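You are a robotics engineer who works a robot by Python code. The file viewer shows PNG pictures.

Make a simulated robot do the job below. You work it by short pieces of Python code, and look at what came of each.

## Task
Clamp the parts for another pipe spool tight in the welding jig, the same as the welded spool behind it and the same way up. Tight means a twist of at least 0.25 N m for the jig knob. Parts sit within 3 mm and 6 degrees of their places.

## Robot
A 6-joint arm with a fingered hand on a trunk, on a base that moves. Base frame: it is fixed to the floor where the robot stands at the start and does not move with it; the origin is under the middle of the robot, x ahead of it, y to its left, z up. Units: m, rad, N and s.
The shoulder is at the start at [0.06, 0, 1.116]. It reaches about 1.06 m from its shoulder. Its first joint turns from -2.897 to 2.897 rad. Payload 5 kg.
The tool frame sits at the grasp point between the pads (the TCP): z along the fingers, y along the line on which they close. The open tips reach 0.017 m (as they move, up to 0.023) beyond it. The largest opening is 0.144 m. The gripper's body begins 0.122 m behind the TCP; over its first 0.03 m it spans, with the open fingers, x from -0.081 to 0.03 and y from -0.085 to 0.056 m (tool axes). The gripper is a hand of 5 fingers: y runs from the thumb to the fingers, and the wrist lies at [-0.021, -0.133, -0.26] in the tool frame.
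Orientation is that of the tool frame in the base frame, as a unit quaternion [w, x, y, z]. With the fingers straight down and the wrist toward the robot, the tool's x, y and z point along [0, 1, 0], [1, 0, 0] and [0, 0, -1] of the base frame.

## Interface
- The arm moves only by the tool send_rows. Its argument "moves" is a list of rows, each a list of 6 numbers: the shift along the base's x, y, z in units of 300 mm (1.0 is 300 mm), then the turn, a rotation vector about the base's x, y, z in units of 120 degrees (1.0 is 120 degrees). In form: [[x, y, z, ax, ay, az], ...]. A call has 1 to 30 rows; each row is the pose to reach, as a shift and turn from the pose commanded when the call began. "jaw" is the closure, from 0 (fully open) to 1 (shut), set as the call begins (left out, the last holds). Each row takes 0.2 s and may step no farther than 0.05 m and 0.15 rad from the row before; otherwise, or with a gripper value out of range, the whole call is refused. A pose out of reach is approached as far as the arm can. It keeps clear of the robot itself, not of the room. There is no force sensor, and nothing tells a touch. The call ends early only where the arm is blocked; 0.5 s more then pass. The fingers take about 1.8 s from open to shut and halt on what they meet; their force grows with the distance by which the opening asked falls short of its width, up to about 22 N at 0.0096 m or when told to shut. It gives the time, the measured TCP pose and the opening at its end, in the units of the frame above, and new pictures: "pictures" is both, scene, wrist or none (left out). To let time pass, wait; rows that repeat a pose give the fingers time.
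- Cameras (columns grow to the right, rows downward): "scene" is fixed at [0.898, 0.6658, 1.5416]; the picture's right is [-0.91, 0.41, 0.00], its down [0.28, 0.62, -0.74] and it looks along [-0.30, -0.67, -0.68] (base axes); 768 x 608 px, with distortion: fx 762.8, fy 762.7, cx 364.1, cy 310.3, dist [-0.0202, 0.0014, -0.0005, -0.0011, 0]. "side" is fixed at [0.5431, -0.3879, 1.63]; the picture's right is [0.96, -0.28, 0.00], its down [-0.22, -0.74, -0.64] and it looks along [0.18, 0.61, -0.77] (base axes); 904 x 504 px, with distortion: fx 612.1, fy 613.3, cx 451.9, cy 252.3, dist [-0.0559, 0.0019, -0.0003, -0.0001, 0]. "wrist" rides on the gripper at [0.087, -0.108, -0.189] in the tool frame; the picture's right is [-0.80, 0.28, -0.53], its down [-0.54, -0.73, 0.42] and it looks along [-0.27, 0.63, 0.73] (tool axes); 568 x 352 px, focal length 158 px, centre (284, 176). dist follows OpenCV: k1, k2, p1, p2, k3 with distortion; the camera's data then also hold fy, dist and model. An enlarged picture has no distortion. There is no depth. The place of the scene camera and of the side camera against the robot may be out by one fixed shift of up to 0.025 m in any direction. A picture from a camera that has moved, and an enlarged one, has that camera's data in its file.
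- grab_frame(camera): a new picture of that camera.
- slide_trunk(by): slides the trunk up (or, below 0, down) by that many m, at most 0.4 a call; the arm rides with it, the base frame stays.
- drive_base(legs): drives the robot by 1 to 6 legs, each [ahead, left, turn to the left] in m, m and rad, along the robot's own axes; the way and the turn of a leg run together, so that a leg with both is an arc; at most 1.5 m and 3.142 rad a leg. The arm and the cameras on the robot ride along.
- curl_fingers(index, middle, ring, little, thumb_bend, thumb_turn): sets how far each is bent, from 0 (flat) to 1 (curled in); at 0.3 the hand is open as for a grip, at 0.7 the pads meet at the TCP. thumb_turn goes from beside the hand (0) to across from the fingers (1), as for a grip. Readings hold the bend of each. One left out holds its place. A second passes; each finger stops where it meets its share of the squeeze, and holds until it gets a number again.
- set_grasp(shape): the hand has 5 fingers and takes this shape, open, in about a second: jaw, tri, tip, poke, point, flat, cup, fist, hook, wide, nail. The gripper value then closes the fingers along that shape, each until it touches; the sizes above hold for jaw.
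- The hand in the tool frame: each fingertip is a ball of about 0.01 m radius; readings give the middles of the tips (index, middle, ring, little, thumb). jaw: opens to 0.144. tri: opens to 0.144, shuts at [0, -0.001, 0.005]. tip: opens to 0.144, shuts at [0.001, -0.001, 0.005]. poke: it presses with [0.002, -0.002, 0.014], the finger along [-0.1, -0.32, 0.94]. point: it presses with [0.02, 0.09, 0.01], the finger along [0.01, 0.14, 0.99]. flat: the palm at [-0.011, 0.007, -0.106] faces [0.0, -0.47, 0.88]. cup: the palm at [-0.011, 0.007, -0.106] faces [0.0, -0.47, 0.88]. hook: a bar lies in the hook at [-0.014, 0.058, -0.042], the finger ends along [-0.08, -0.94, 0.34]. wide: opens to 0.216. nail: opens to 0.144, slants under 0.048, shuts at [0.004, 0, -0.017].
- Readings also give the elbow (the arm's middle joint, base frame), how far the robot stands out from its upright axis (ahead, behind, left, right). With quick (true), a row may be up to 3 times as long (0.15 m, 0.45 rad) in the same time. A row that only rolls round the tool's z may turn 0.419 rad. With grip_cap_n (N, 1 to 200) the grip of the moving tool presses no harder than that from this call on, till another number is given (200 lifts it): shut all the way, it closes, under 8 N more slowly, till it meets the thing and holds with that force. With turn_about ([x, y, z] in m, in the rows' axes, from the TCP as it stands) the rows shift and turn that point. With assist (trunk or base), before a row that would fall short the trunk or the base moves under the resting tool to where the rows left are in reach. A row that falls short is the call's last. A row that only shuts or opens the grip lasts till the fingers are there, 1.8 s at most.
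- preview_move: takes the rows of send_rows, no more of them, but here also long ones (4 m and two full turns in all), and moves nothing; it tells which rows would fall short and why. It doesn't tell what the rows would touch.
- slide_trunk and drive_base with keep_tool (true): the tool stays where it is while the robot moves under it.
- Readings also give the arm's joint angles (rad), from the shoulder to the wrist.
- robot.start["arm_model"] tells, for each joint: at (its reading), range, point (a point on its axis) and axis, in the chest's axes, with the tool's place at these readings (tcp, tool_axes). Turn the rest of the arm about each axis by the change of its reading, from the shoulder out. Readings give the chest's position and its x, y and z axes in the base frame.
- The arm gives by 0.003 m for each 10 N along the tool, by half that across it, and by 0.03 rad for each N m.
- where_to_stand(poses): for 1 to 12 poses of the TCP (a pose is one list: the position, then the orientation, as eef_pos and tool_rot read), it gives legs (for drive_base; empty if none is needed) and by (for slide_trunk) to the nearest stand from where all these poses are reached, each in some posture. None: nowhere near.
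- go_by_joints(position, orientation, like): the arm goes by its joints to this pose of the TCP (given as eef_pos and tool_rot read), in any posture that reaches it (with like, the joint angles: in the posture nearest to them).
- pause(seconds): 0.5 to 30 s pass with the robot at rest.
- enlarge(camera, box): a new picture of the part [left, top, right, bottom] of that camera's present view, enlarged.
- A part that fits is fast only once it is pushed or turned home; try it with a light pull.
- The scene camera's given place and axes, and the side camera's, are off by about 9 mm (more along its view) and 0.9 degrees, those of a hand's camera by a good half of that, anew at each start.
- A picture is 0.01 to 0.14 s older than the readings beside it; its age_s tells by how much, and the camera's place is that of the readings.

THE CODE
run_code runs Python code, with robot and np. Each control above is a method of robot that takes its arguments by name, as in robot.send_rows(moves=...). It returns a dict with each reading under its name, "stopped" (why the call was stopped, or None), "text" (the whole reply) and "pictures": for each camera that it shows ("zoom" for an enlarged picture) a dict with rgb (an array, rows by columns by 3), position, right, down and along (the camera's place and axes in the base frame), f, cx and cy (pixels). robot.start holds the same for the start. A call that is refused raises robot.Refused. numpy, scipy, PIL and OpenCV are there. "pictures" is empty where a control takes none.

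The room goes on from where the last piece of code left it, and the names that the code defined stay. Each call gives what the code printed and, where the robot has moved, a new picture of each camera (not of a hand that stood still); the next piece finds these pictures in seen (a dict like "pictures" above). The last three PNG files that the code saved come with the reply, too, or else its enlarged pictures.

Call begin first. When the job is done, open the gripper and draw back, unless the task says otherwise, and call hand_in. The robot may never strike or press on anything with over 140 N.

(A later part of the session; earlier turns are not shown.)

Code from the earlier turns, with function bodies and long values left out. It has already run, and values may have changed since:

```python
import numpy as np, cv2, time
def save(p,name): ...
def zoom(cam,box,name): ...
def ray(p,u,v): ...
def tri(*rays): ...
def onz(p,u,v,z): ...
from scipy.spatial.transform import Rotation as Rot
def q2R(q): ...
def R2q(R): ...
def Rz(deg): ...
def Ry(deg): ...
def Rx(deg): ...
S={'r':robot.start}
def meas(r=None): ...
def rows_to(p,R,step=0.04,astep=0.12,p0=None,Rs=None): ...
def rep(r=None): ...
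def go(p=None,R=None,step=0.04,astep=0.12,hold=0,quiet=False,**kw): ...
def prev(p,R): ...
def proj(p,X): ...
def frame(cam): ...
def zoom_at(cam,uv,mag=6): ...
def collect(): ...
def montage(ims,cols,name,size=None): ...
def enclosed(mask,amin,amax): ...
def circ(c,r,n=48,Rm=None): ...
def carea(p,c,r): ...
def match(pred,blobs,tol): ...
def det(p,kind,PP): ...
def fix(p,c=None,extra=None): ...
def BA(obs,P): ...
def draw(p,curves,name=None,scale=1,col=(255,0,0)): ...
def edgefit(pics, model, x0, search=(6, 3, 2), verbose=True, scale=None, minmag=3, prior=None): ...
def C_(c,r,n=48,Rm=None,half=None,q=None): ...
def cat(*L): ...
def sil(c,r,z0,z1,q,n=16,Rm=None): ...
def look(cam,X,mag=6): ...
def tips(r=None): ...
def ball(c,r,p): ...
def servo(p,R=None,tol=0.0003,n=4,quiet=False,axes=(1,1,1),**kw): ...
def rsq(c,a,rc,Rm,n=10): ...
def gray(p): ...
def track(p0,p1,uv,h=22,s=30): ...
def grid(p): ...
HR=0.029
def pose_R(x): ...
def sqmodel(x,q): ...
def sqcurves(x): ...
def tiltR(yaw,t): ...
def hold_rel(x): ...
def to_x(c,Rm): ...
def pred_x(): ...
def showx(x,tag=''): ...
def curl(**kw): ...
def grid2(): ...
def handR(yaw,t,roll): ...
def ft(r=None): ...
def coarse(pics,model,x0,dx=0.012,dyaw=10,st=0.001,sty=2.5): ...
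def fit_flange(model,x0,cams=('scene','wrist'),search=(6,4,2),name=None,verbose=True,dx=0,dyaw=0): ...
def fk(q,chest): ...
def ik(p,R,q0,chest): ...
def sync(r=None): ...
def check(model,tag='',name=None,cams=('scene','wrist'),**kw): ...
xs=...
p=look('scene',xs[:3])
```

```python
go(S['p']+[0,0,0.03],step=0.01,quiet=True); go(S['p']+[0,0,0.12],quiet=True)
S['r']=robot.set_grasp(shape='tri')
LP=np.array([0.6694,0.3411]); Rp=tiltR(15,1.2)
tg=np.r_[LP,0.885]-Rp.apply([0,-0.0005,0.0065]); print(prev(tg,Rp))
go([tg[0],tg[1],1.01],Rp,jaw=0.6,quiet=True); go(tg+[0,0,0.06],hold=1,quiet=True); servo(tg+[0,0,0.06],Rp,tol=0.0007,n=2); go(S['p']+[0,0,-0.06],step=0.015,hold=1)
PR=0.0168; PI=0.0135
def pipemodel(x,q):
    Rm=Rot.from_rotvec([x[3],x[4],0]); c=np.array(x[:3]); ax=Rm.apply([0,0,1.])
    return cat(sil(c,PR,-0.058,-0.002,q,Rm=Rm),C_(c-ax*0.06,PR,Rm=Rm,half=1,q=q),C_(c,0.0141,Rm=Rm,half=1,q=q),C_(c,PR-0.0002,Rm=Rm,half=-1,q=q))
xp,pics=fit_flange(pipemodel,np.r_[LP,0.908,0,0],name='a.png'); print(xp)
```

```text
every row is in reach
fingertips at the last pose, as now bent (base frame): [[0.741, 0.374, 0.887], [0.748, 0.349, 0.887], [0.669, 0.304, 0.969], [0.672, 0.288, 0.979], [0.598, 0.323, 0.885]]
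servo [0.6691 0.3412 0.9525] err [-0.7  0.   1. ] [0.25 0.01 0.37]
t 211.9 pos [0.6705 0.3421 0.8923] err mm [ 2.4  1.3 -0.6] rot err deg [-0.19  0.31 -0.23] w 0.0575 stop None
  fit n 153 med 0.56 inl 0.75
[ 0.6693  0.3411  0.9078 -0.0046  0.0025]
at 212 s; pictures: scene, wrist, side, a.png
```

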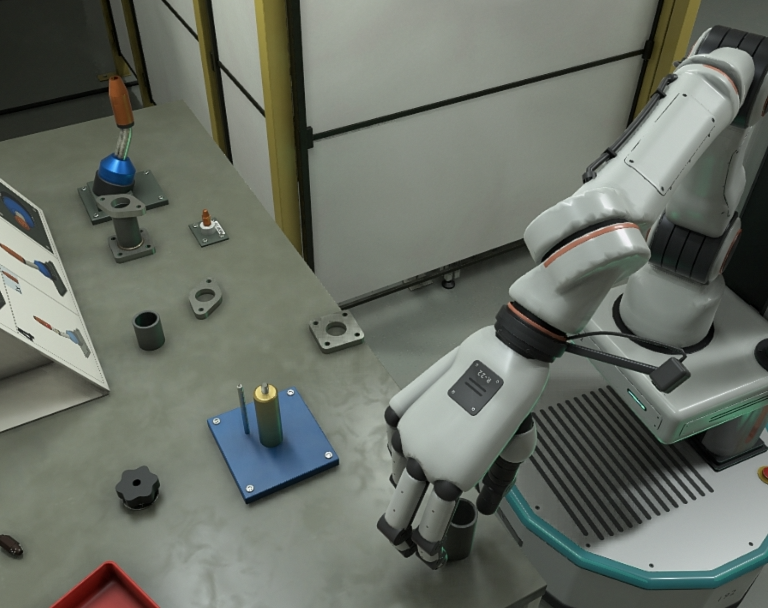

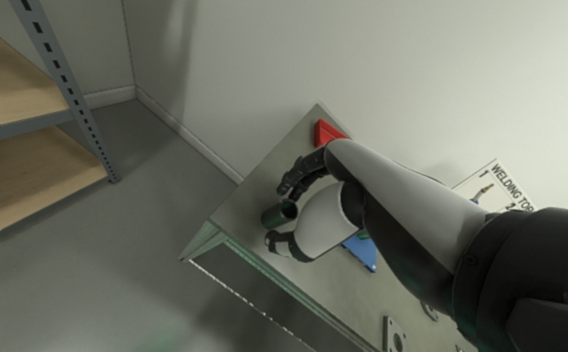

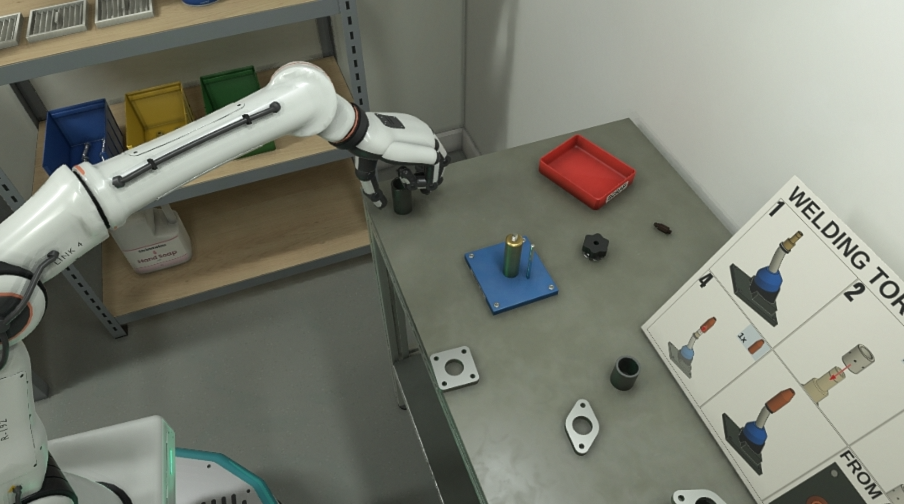

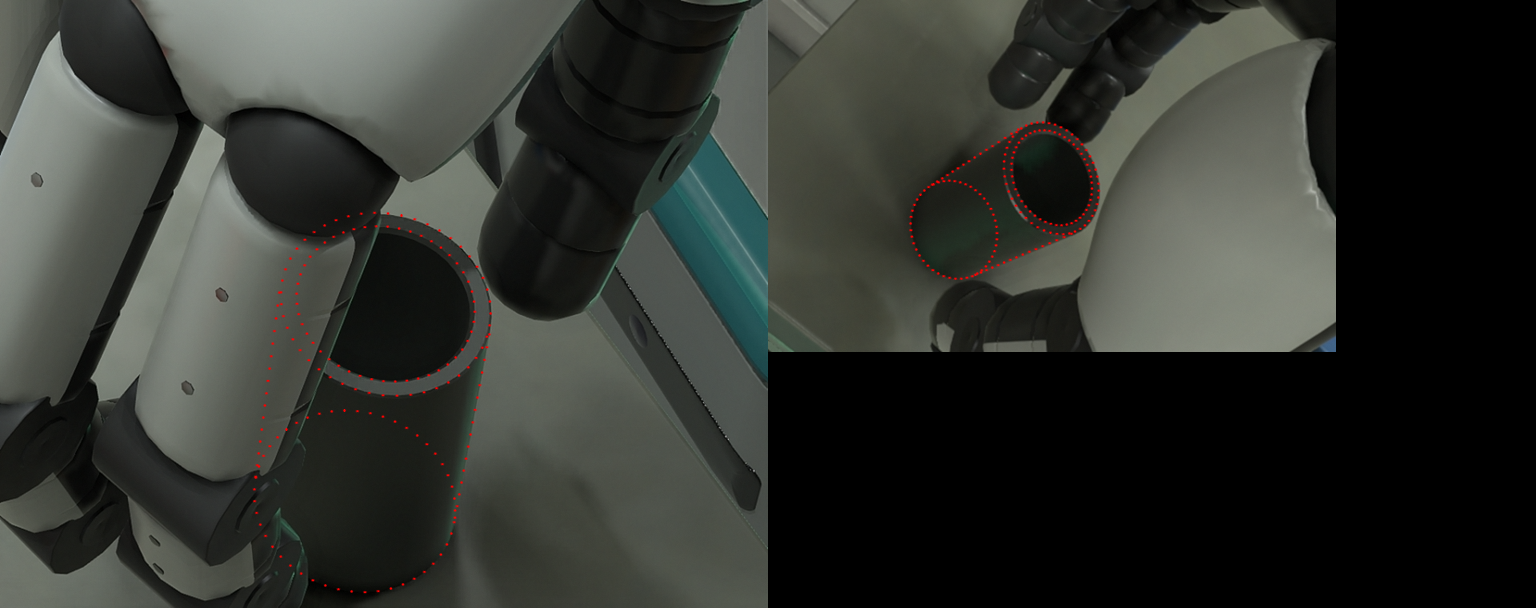

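```python
go(S['p']+Rz(15).apply([-0.003,0,0]),hold=1)
go(jaw=0.73,hold=2,quiet=True)
for cap in (2,5,10,16,22):
    go(jaw=1,hold=5,grip_cap_n=cap,quiet=True); print(cap,end=' '); ft()
xp,pics=fit_flange(pipemodel,xp,dx=0.004); print(xp)
def wshot(): return zoom_at('wrist',(282,212),6)
ref=wshot(); save(ref,'a.png')
go(S['p']+[0,0,0.005],step=0.0025,hold=1)
for k in range(3):
    p=wshot(); print(S['r']['time_s'],track(ref,p,(300,150),h=55)); S['r']=robot.pause(seconds=5)
save(p,'b.png')
```

```text
t 212.7 pos [0.6672 0.3414 0.8929] err mm [ 2.   1.4 -0. ] rot err deg [-0.19  0.31 -0.32] w 0.0575 stop None
2 w 0.0239 [0.62, 0.63, 0.97, 0.99, 0.63, 1.0] [[0.0129, 0.0236, 0.0065], [-0.0119, 0.023, 0.0059], [-0.0005, -0.0249, 0.0056]]
5 w 0.0243 [0.63, 0.63, 1.0, 1.0, 0.63, 1.0] [[0.0126, 0.0221, 0.006], [-0.0117, 0.0215, 0.0058], [-0.0005, -0.0244, 0.003]]
10 w 0.0225 [0.63, 0.63, 1.0, 1.0, 0.63, 1.0] [[0.0126, 0.0221, 0.006], [-0.0113, 0.0206, 0.0062], [0.0004, -0.0242, 0.0042]]
16 w 0.0225 [0.63, 0.64, 1.0, 1.0, 0.63, 1.0] [[0.0126, 0.0221, 0.006], [-0.0113, 0.0206, 0.0062], [0.0004, -0.0242, 0.0042]]
22 w 0.0213 [0.64, 0.64, 1.0, 1.0, 0.63, 1.0] [[0.0132, 0.0211, 0.0056], [-0.0135, 0.021, 0.0059], [0.0004, -0.0242, 0.0042]]
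  fit n 144 med 0.77 inl 0.59
[ 0.6681  0.3409  0.9075  0.011  -0.0112]
t 222.0 pos [0.6665 0.339  0.8962] err mm [ 1.3 -1.  -1.7] rot err deg [-0.21  0.47 -0.32] w 0.0212 stop None
222.0 [1.25 0.03 0.99]
227.0 [1.25 0.03 0.99]
232.0 [0.08 0.54 0.99]
at 237 s; pictures: scene, wrist, side, a.png, b.png
```

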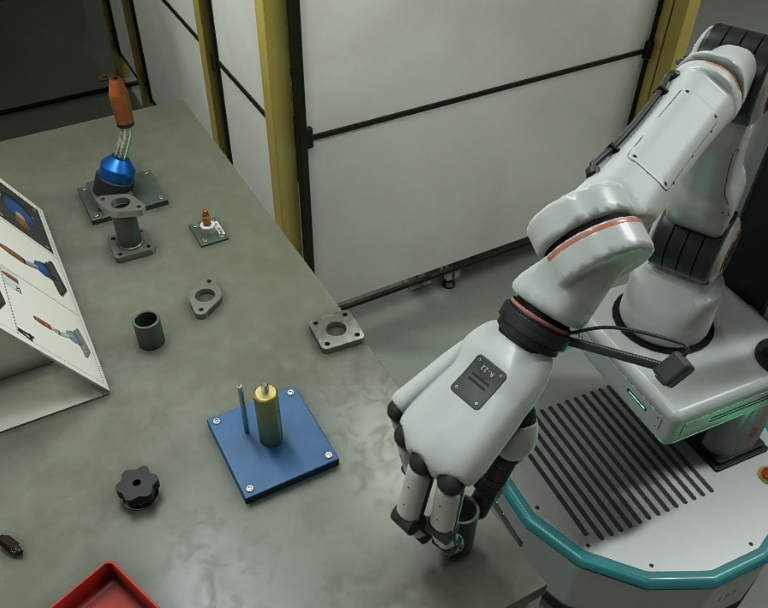

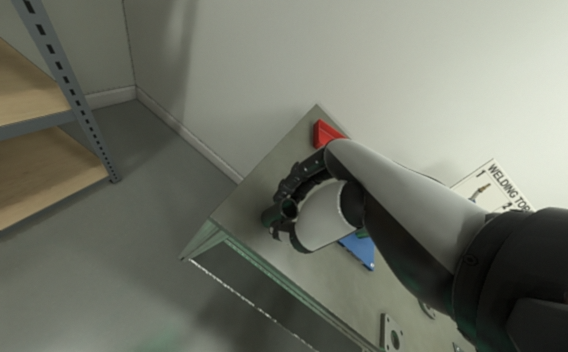

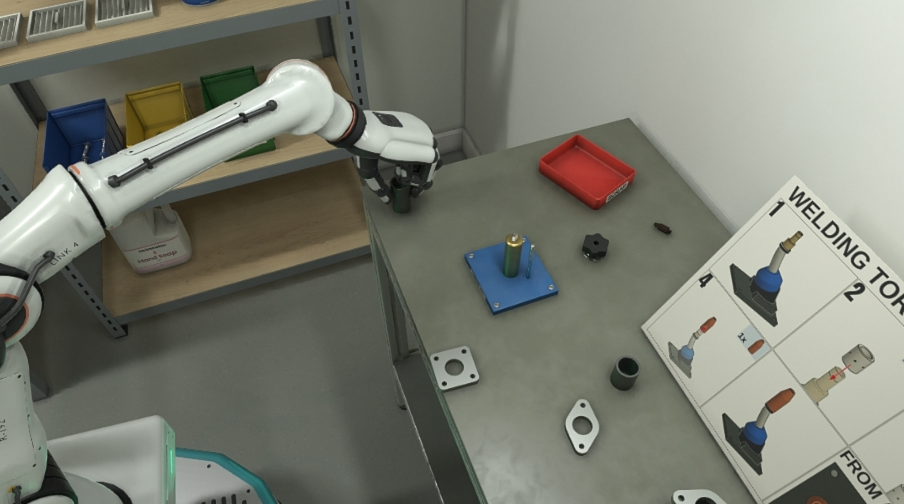

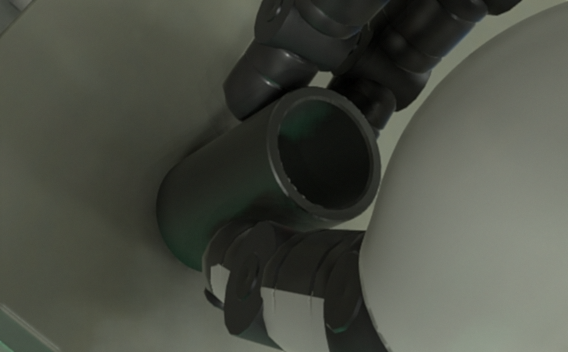

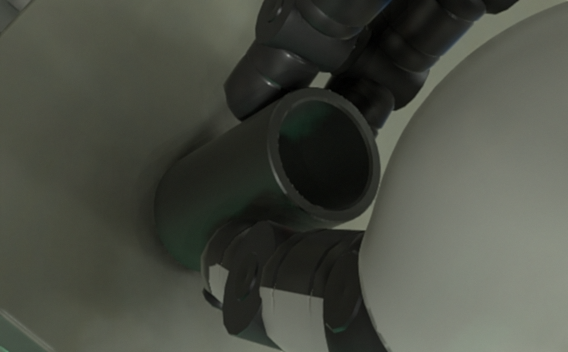

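```python
ref=wshot()
for cap in (10,6,4,3,2,1.5,1):
    go(jaw=1,hold=8,grip_cap_n=cap,quiet=True); p=wshot(); t=track(ref,p,(325,150),h=45); print(cap,t,meas()[0],end=' '); ft()
    if abs(t[0])>5: break
save(p,'a.png')
```

```text
10 [-1.01  2.36  0.99] [0.6666 0.339  0.8962] w 0.0218 [0.63, 0.64, 1.0, 1.0, 0.63, 1.0] [[0.0125, 0.0208, 0.0062], [-0.0135, 0.021, 0.0059], [-0.0003, -0.0252, 0.0053]]
6 [-2.66  2.89  0.94] [0.6666 0.339  0.8962] w 0.0218 [0.63, 0.64, 1.0, 1.0, 0.64, 1.0] [[0.0125, 0.0208, 0.0062], [-0.0114, 0.0213, 0.0059], [-0.0003, -0.0252, 0.0053]]
4 [-1.12  2.88  0.99] [0.6666 0.339  0.8962] w 0.0223 [0.63, 0.63, 1.0, 1.0, 0.63, 1.0] [[0.0126, 0.0211, 0.0059], [-0.0114, 0.0213, 0.0059], [0.0004, -0.0252, 0.0047]]
3 [-1.82  3.52  0.99] [0.6666 0.339  0.8962] w 0.0223 [0.63, 0.63, 0.99, 1.0, 0.63, 1.0] [[0.0123, 0.0214, 0.0063], [-0.0114, 0.0213, 0.0059], [0.0004, -0.0252, 0.0047]]
2 [-2.13  3.99  0.98] [0.6666 0.339  0.8962] w 0.0229 [0.63, 0.63, 0.98, 0.99, 0.63, 1.0] [[0.0129, 0.0221, 0.0065], [-0.0116, 0.0218, 0.0059], [0.0004, -0.0252, 0.0047]]
1.5 [-2.85  3.9   0.98] [0.6666 0.339  0.8962] w 0.0237 [0.63, 0.63, 0.97, 0.98, 0.63, 1.0] [[0.0129, 0.0221, 0.0065], [-0.0119, 0.0213, 0.0058], [0.0012, -0.026, 0.0046]]
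1 [-2.14  4.96  0.98] [0.6666 0.339  0.8962] w 0.024 [0.63, 0.63, 0.96, 0.97, 0.63, 1.0] [[0.0129, 0.0221, 0.0065], [-0.0119, 0.0213, 0.0058], [0.0001, -0.0267, 0.0051]]
at 250 s; pictures: scene, wrist, side, a.png
```

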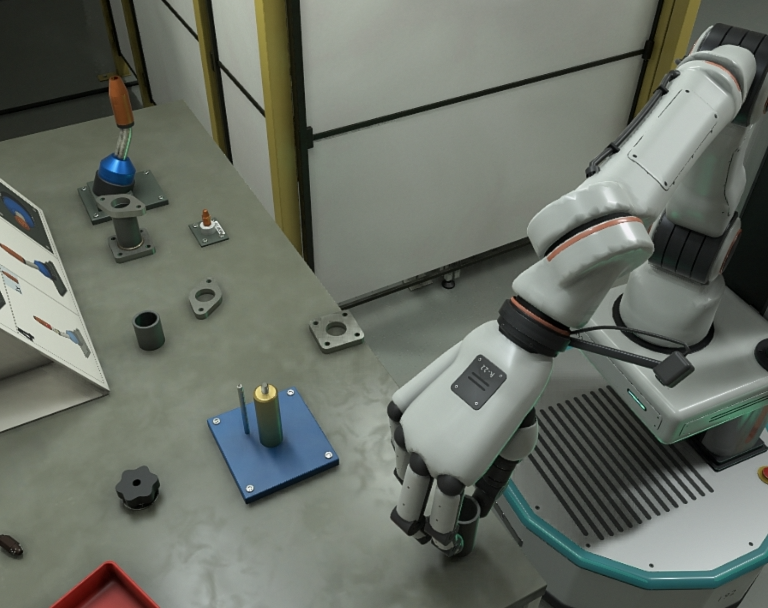

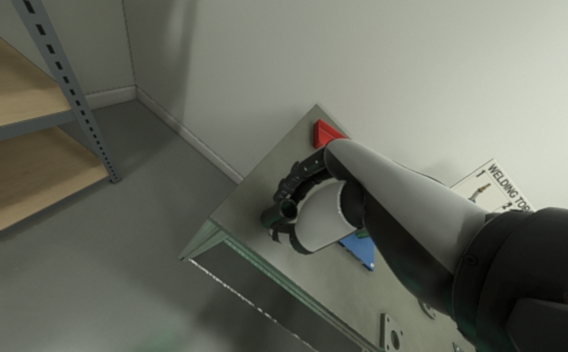

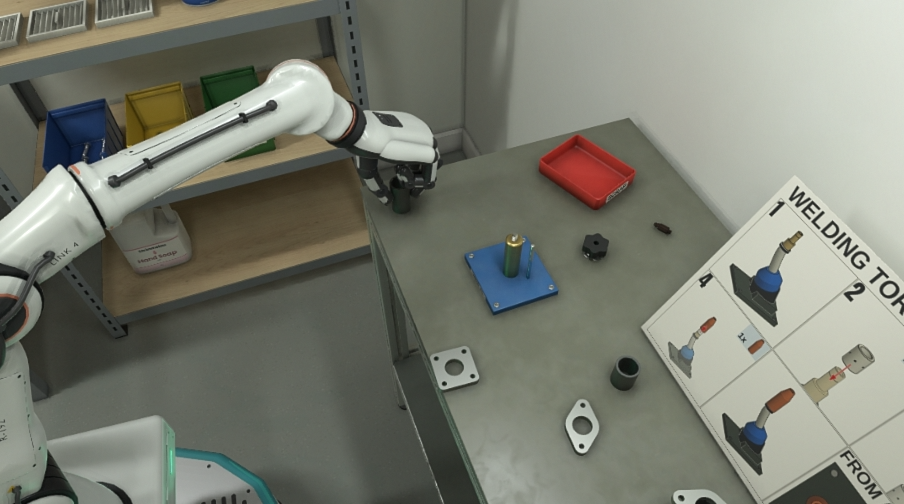

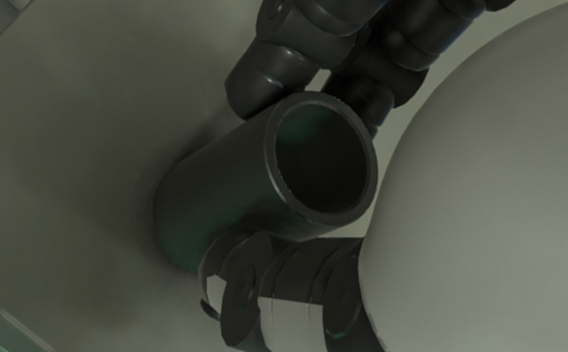

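```python
go(jaw=1,hold=6,grip_cap_n=8,quiet=True)
xp,pics=fit_flange(pipemodel,np.r_[0.667,0.340,0.909,0,0],cams=('scene','side','wrist'),dx=0.003); print(xp)
go(S['p']+[0,0,0.007],step=0.0025,hold=2)
xp[2]+=0.007
xp,pics=fit_flange(pipemodel,xp,cams=('scene','side','wrist'),dx=0.002,name='a.png'); print(xp)
ref=wshot(); refs=look('scene',xp[:3])
for cap in (5,4,3,2.5,2,1.5,1):
    go(jaw=1,hold=8,grip_cap_n=cap,quiet=True); p=wshot(); t=track(ref,p,(325,150),h=45); print(cap,t,track(refs,look('scene',xp[:3]),(440,340),h=45),end=' '); ft()
    if abs(t[0])>5: break
```

```text
fit n 179 med 0.62 inl 0.72
[ 0.6677  0.3409  0.9113 -0.0029  0.0098]
t 252.9 pos [0.667  0.3408 0.9042] err mm [ 1.8  0.8 -0.7] rot err deg [-0.21  0.47 -0.32] w 0.0224 stop None
  fit n 162 med 0.57 inl 0.69
[0.6674 0.3411 0.9188 0.0072 0.0024]
5 [-1.66  1.83  0.98] [3.54 0.74 1.  ] w 0.0218 [0.63, 0.64, 1.0, 1.0, 0.63, 1.0] [[0.012, 0.0217, 0.0058], [-0.0117, 0.0211, 0.006], [0.0015, -0.0255, 0.0053]]
4 [-0.6   1.75  0.98] [3.6  0.9  0.99] w 0.0241 [0.63, 0.64, 1.0, 1.0, 0.63, 1.0] [[0.0129, 0.022, 0.0056], [-0.0132, 0.0209, 0.0057], [0.0003, -0.0248, 0.0037]]
3 [-0.99  3.14  0.98] [ 4.16 -0.69  0.99] w 0.0234 [0.63, 0.64, 0.99, 1.0, 0.63, 1.0] [[0.0129, 0.022, 0.0056], [-0.0132, 0.0209, 0.0057], [0.0003, -0.0258, 0.0053]]
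2.5 [-1.    3.13  0.98] [ 4.26 -0.62  0.99] w 0.0234 [0.63, 0.64, 0.98, 0.99, 0.63, 1.0] [[0.0129, 0.022, 0.0056], [-0.0132, 0.0209, 0.0057], [0.0003, -0.0258, 0.0053]]
2 [-0.98  3.25  0.98] [ 3.   -1.25  1.  ] w 0.0234 [0.63, 0.63, 0.98, 0.99, 0.63, 1.0] [[0.0129, 0.022, 0.0056], [-0.0128, 0.0223, 0.006], [0.0003, -0.0258, 0.0053]]
1.5 [-2.02  3.27  0.96] [3.63 4.62 0.98] w 0.0233 [0.63, 0.63, 0.97, 0.98, 0.63, 1.0] [[0.0129, 0.022, 0.0056], [-0.0128, 0.0223, 0.006], [0.0003, -0.0258, 0.0053]]
1 [-2.03  3.3   0.96] [3.62 4.64 0.98] w 0.0233 [0.63, 0.63, 0.96, 0.98, 0.63, 1.0] [[0.0129, 0.022, 0.0056], [-0.0128, 0.0223, 0.006], [0.0003, -0.0258, 0.0053]]
at 266 s; pictures: scene, wrist, side
```

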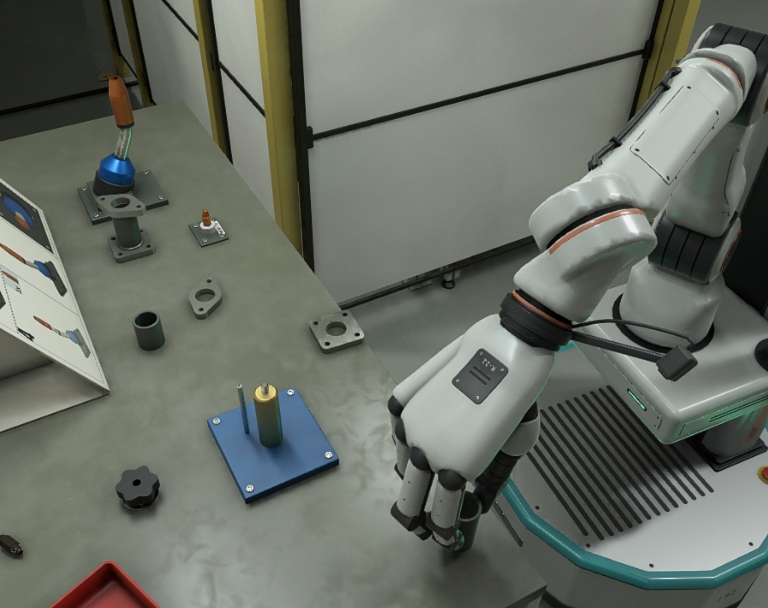

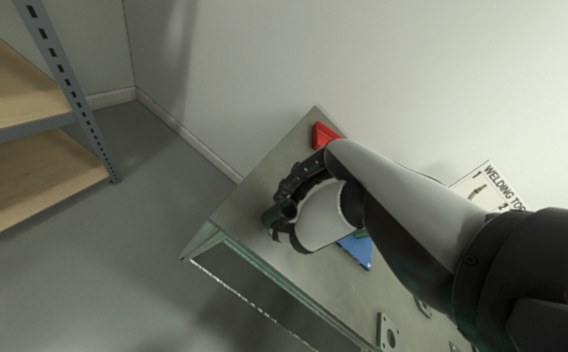

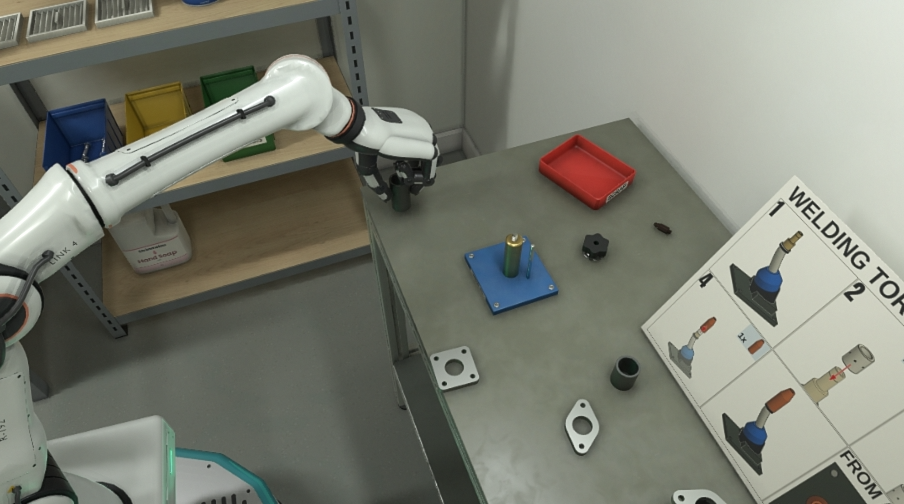

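```python
go(jaw=1,hold=3,grip_cap_n=5,quiet=True)
go(S['p']+[0,0,-0.0115],step=0.0025,hold=2)
go(jaw=0.62,hold=4,quiet=True); go(S['p']+[0,0,0.12],step=0.02,quiet=True)
go([0.60,0.12,1.08],tiltR(4,12),jaw=0.49,quiet=True)
xs,pics=fit_flange(sqmodel,np.r_[0.666,0.010,0.858,np.deg2rad(2),0,0],cams=('scene','side'),dx=0.012,dyaw=10,name='a.png'); showx(xs)
xp,pics=fit_flange(pipemodel,np.r_[0.667,0.340,0.908,0,0],cams=('scene',),dx=0.003); print(xp)
```

```text
t 268.7 pos [0.6668 0.341  0.8929] err mm [ 1.6  1.  -0.5] rot err deg [-0.26  0.22 -0.23] w 0.0234 stop None
  fit n 310 med 0.25 inl 0.99
 [0.6664 0.0126 0.8579] yaw,tilt [ 0.32 -0.09  0.03] w 0.0701
  fit n 95 med 0.43 inl 0.88
[ 0.666   0.339   0.9047 -0.0014  0.0011]
at 275 s; pictures: scene, wrist, side, a.png
```

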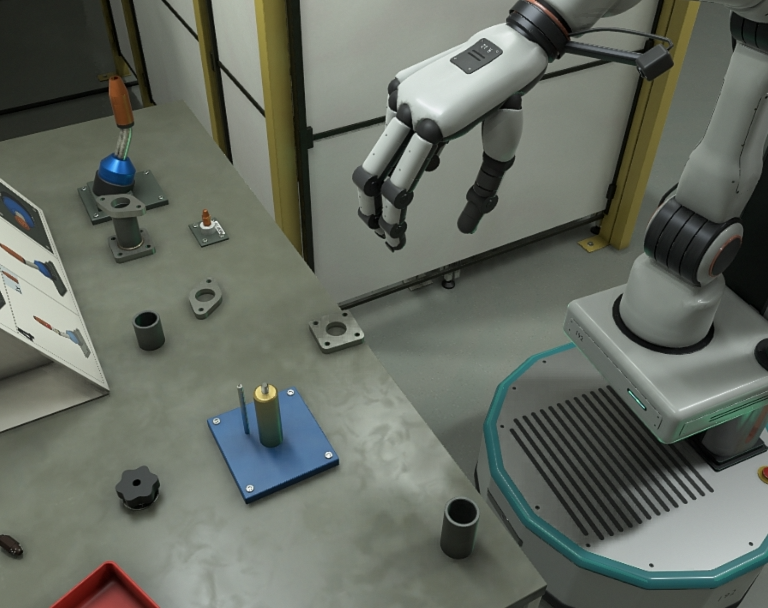

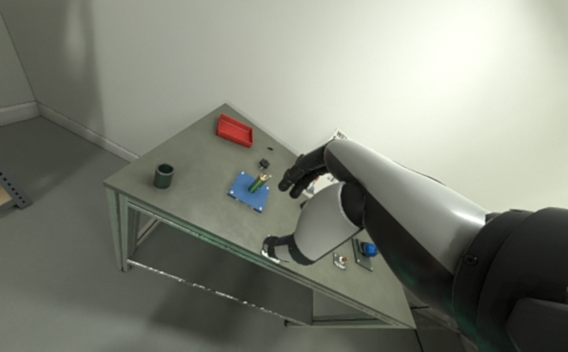

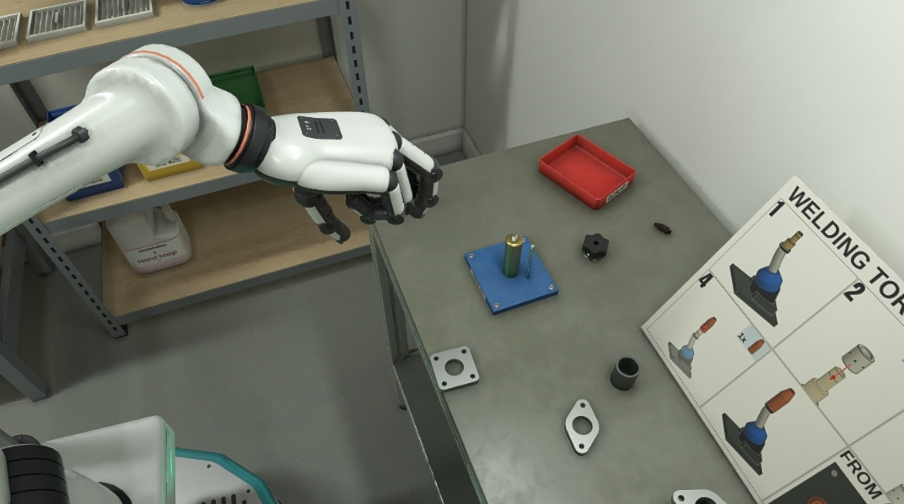

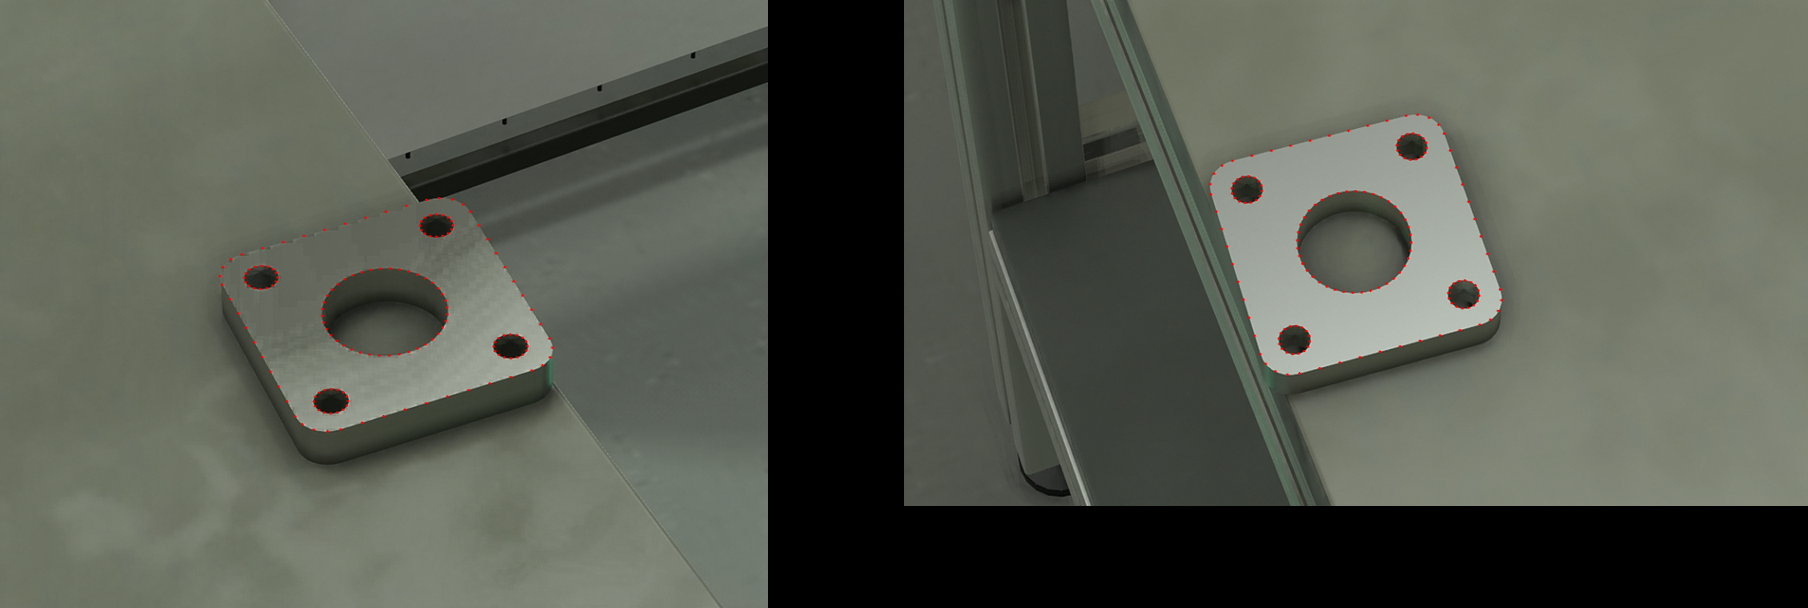

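```python
def touch(n=8,dz=0.001,thr=0.0015,kmin=1):
    e0=None
    for k in range(n):
        go(S['p']+[0,0,-dz],hold=1,quiet=True); e=meas()[0][2]-S['p'][2]; print('  touch',S['p'][2].round(4),meas()[0])
        if e>thr and k>=kmin: break
    return meas()[0][2]
yaw=1.0; Rg=tiltR(yaw,12.5)
tg=np.r_[xs[:2],0]-Rg.apply([0.001,-0.0005,0.006]); tg[2]=0.859
go(tg+[0,0,0.06],Rg,quiet=True); go(tg+[0,0,0.02],hold=1,quiet=True); servo(tg+[0,0,0.02],Rg,tol=0.0007,n=2)
go(S['p']+[0,0,-0.018],step=0.005,hold=1)
go(S['p']+[-0.010,0,0],Rz(2.5)*S['R'],step=0.003,hold=1); 
go(S['p']+[0.002,0,0],jaw=0.555,hold=2,grip_cap_n=5)
zc=touch(); go([S['p'][0],S['p'][1],zc-0.0007],hold=1)
go(jaw=1,hold=6,grip_cap_n=5); ft()
xs[0]-=0.006
xs,pics=fit_flange(sqmodel,xs,dx=0.008,dyaw=7.5,name='a.png'); showx(xs); hold_rel(xs); print(S['rel'][0])
```

```text
servo [0.6647 0.0125 0.8781] err [-1.   0.9 -0.9] [-0.05  0.24  0.14]
t 280.1 pos [0.6655 0.012  0.8597] err mm [ 2.1  0.6 -1.3] rot err deg [ 0.    0.32 -0.07] w 0.0703 stop None
t 281.1 pos [0.6556 0.0115 0.8612] err mm [2.2 0.1 0.2] rot err deg [-0.24  0.31 -0.47] w 0.0707 stop None
t 282.2 pos [0.6574 0.012  0.8606] err mm [ 2.   0.6 -0.4] rot err deg [-0.14  0.23 -0.62] w 0.0642 stop None
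  touch 0.86 [0.6574 0.012  0.8603]
  touch 0.859 [0.657  0.0117 0.8595]
  touch 0.858 [0.6561 0.0113 0.8581]
  touch 0.857 [0.6561 0.0114 0.8579]
  touch 0.856 [0.656  0.0113 0.8579]
t 286.1 pos [0.6565 0.0115 0.8582] err mm [1.1 0.1 1. ] rot err deg [-0.22 -0.02 -0.55] w 0.0647 stop None
t 288.2 pos [0.6564 0.0115 0.8585] err mm [1.  0.1 1.3] rot err deg [-0.13 -0.1  -0.54] w 0.0566 stop None
w 0.0566 [0.54, 0.54, 1.0, 1.0, 0.54, 1.0] [[0.0118, 0.0382, 0.0066], [-0.0124, 0.0388, 0.0048], [-0.0002, -0.0382, 0.0043]]
  fit n 224 med 0.47 inl 0.7
 [0.6577 0.0114 0.8579] yaw,tilt [ 3.35 -0.07  0.17] w 0.0566
[-0.0002  0.0012  0.0009]
at 288 s; pictures: scene, wrist, side, a.png
```

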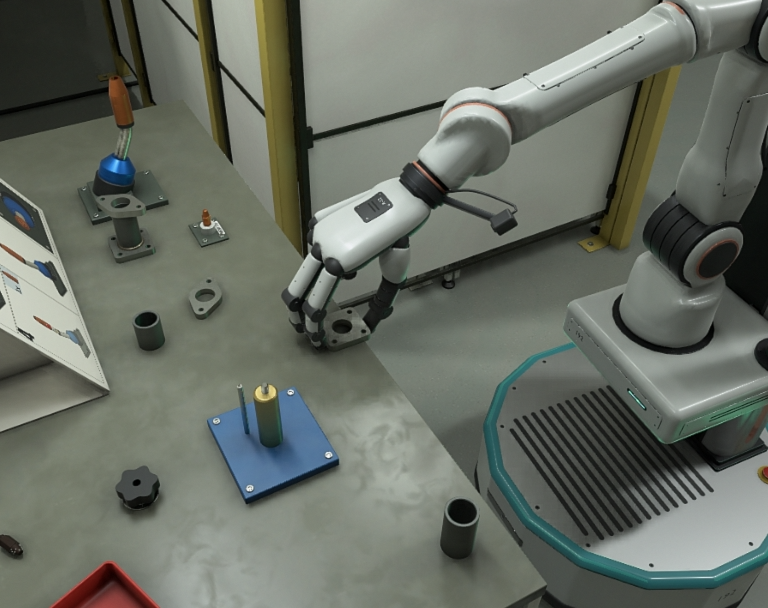

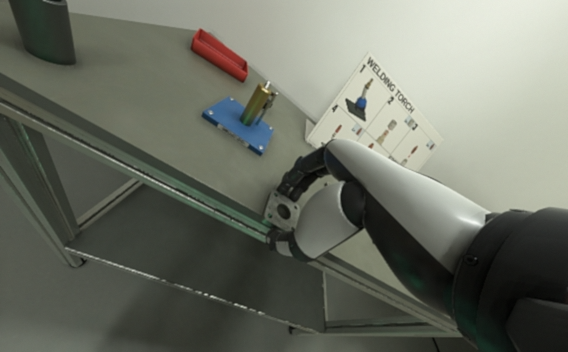

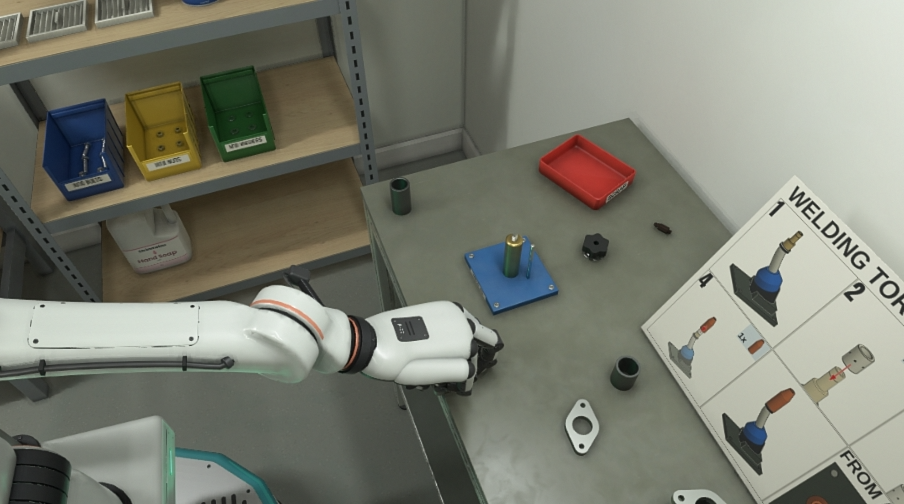

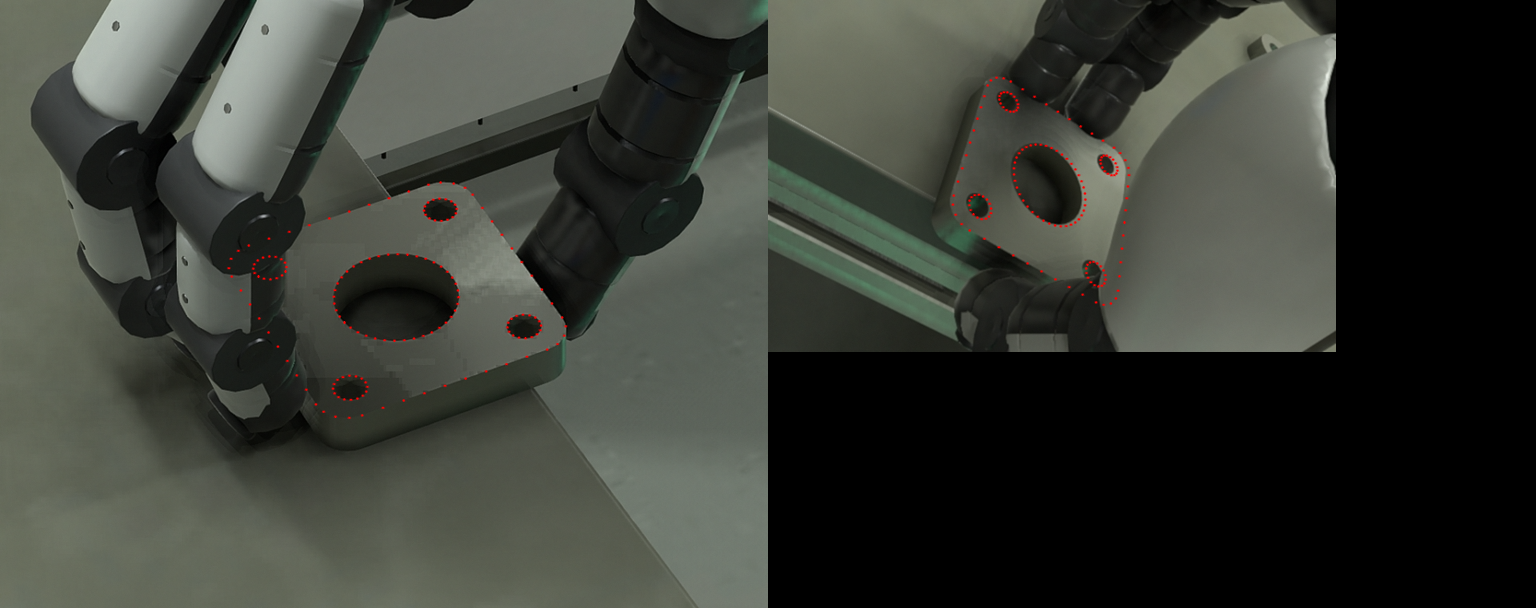

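```python
ref=wshot(); 
def inhand(model,x0):
    p=wshot(); x=edgefit([p],model,x0,search=(8,4,2),scale=np.r_[[0.001]*3,[0.02]*3],verbose=False); return x,p
q=fix(ref); H=[proj(q,xs[:3]+pose_R(xs).apply(Rz(a).apply([HR,0,0])))[0] for a in (45,-45,135)]
print(H)
def trk(tag=''):
    p=wshot(); print(tag,S['r']['time_s'],meas()[0][2],[track(ref,p,h,h=16,s=20)[:2].tolist() for h in H],'w',S['r']['width'],np.array(S['r']['fingertips'])[[0,1,4]][:,:2].tolist()); return p
for k in range(4):
    go(S['p']+[0,0,0.002],hold=1,quiet=True); p=trk()
    if S['r']['width']<0.052: break
for k in range(3):
    if S['r']['width']<0.052: break
    S['r']=robot.pause(seconds=3); p=trk('wait')
save(p,'a.png'); save(look('scene',xs[:3]),'b.png')
```

```text
[array([246.5763,  71.7109]), array([366.6276, 147.7218]), array([212.4707, 197.4124])]
 288.8 0.8582 [[-0.23, 0.63], [-0.2, 0.86], [-0.77, 0.61]] w 0.0561 [[0.0118, 0.0382], [-0.0122, 0.038], [-0.0002, -0.0382]]
 289.6 0.8603 [[-0.61, 1.81], [-1.28, 2.81], [-0.68, 1.38]] w 0.0558 [[0.0118, 0.0382], [-0.0122, 0.038], [-0.0002, -0.0382]]
 291.0 0.8638 [[-5.6, 3.64], [-8.09, 2.69], [2.48, -8.17]] w 0.0553 [[0.0117, 0.0368], [-0.0116, 0.0376], [0.0006, -0.0369]]
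 291.4 0.8637 [[-7.47, 3.99], [-10.34, 2.34], [1.73, -9.62]] w 0.0552 [[0.0117, 0.0368], [-0.0116, 0.0376], [0.0004, -0.0367]]
wait 294.4 0.8637 [[-7.47, 3.93], [-10.35, 2.34], [1.78, -9.57]] w 0.0552 [[0.0117, 0.0368], [-0.0116, 0.0376], [0.0004, -0.0367]]
wait 297.4 0.8637 [[-7.48, 3.95], [-10.32, 2.29], [1.99, -9.48]] w 0.0552 [[0.0117, 0.0368], [-0.0116, 0.0376], [0.0004, -0.0367]]
wait 300.4 0.8638 [[-7.49, 3.98], [-10.31, 2.25], [2.06, -9.48]] w 0.0552 [[0.0117, 0.0368], [-0.0116, 0.0376], [0.0004, -0.0367]]
at 300 s; pictures: scene, wrist, side, a.png, b.png
```

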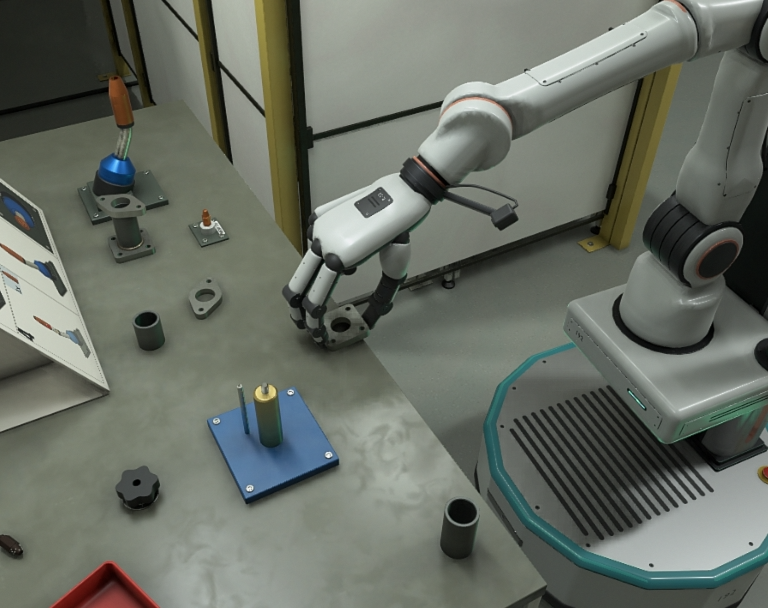

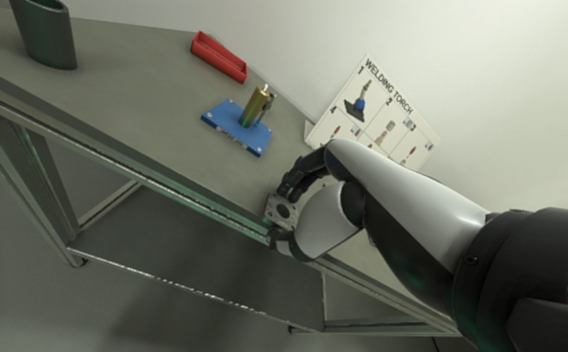

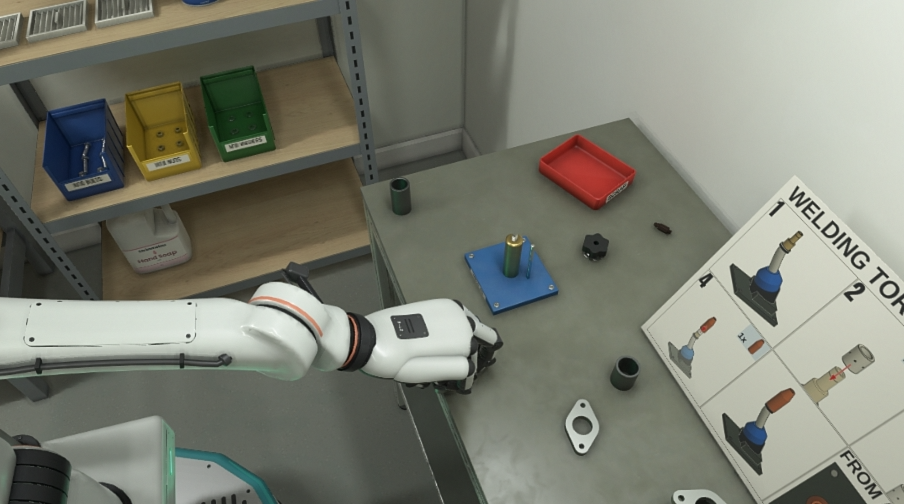

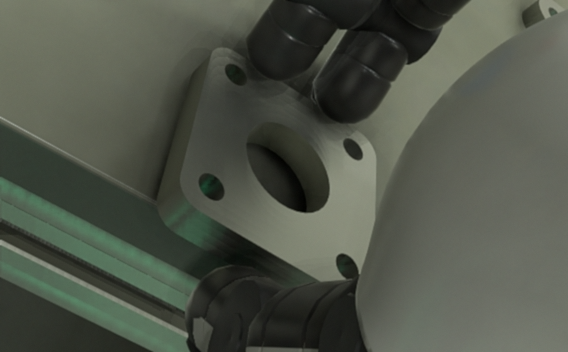

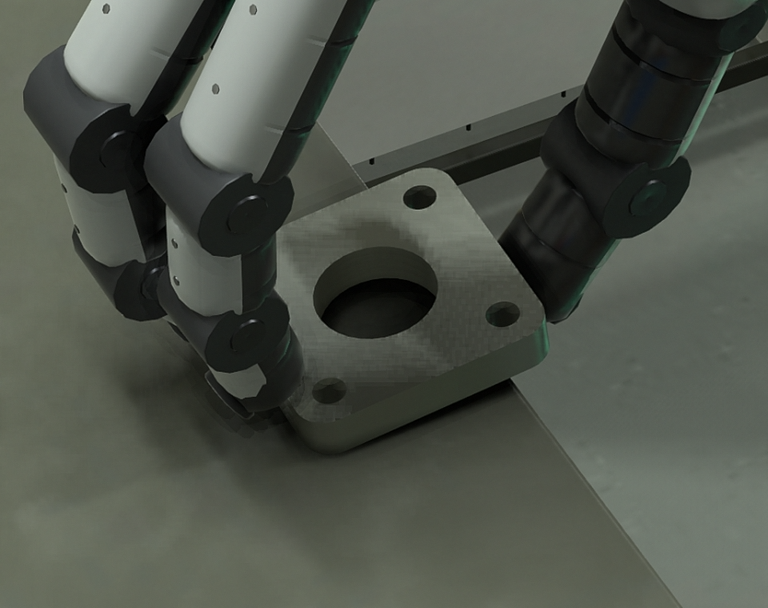

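```python
go(jaw=0.54,hold=1,quiet=True); go(S['p']+[0,0,-0.004],step=0.002,hold=1,quiet=True); go(jaw=0.5,hold=2,quiet=True)
xs,pics=fit_flange(sqmodel,np.r_[xs[:2],0.858,xs[3],0,0],dx=0.008,dyaw=7.5); showx(xs)
yaw=np.rad2deg(xs[3]); Rg=tiltR(yaw,13.5)
tg=np.r_[xs[:2],0]-Rg.apply([0.0005,0.0005,0.006]); tg[2]=0.860
go(tg,Rg,hold=1); servo(tg,Rg,tol=0.0008,n=2)
go(jaw=0.56,hold=2,quiet=True)
zc=touch(thr=0.0018); 
go(jaw=1,hold=5,grip_cap_n=8); ft()
go(jaw=1,hold=4,grip_cap_n=19); ft()
xs,pics=fit_flange(sqmodel,xs,dx=0.004,dyaw=5,name='a.png'); showx(xs); hold_rel(xs); print(S['rel'][0])
```

```text
fit n 222 med 0.33 inl 0.78
 [0.6584 0.0106 0.8576] yaw,tilt [ 3.05 -0.08  0.05] w 0.0713
t 305.4 pos [0.6576 0.0113 0.86  ] err mm [1.1 1.3 0. ] rot err deg [ 0.08  0.1  -0.27] w 0.0714 stop None
servo [0.6566 0.0092 0.8603] err [ 0.1 -0.8  0.3] [ 0.08  0.1  -0.27]
  touch 0.8596 [0.6561 0.0101 0.8604]
  touch 0.8586 [0.6566 0.0096 0.8579]
  touch 0.8576 [0.6569 0.0098 0.8583]
  touch 0.8566 [0.6569 0.0103 0.8576]
  touch 0.8556 [0.6574 0.0104 0.8575]
t 313.1 pos [0.6568 0.0108 0.8564] err mm [1.6 2.  0.8] rot err deg [ 0.12 -0.29 -0.42] w 0.0558 stop None
w 0.0558 [0.54, 0.54, 1.0, 1.0, 0.55, 1.0] [[0.0116, 0.0393, 0.0047], [-0.0119, 0.0399, 0.0051], [0.0002, -0.0354, 0.0039]]
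t 314.6 pos [0.6534 0.0102 0.8592] err mm [-1.8  1.4  3.6] rot err deg [ 0.46 -0.44 -0.54] w 0.0349 stop None
w 0.0349 [0.64, 0.65, 1.0, 1.0, 0.61, 1.0] [[0.012, 0.023, 0.003], [-0.0133, 0.0215, 0.0031], [-0.0003, -0.0248, 0.0032]]
  fit n 94 med 0.89 inl 0.56
 [0.6552 0.0121 0.8579] yaw,tilt [-2.78 -0.24  0.27] w 0.0349
[0.0018 0.0015 0.0018]
at 315 s; pictures: scene, wrist, side, a.png
```

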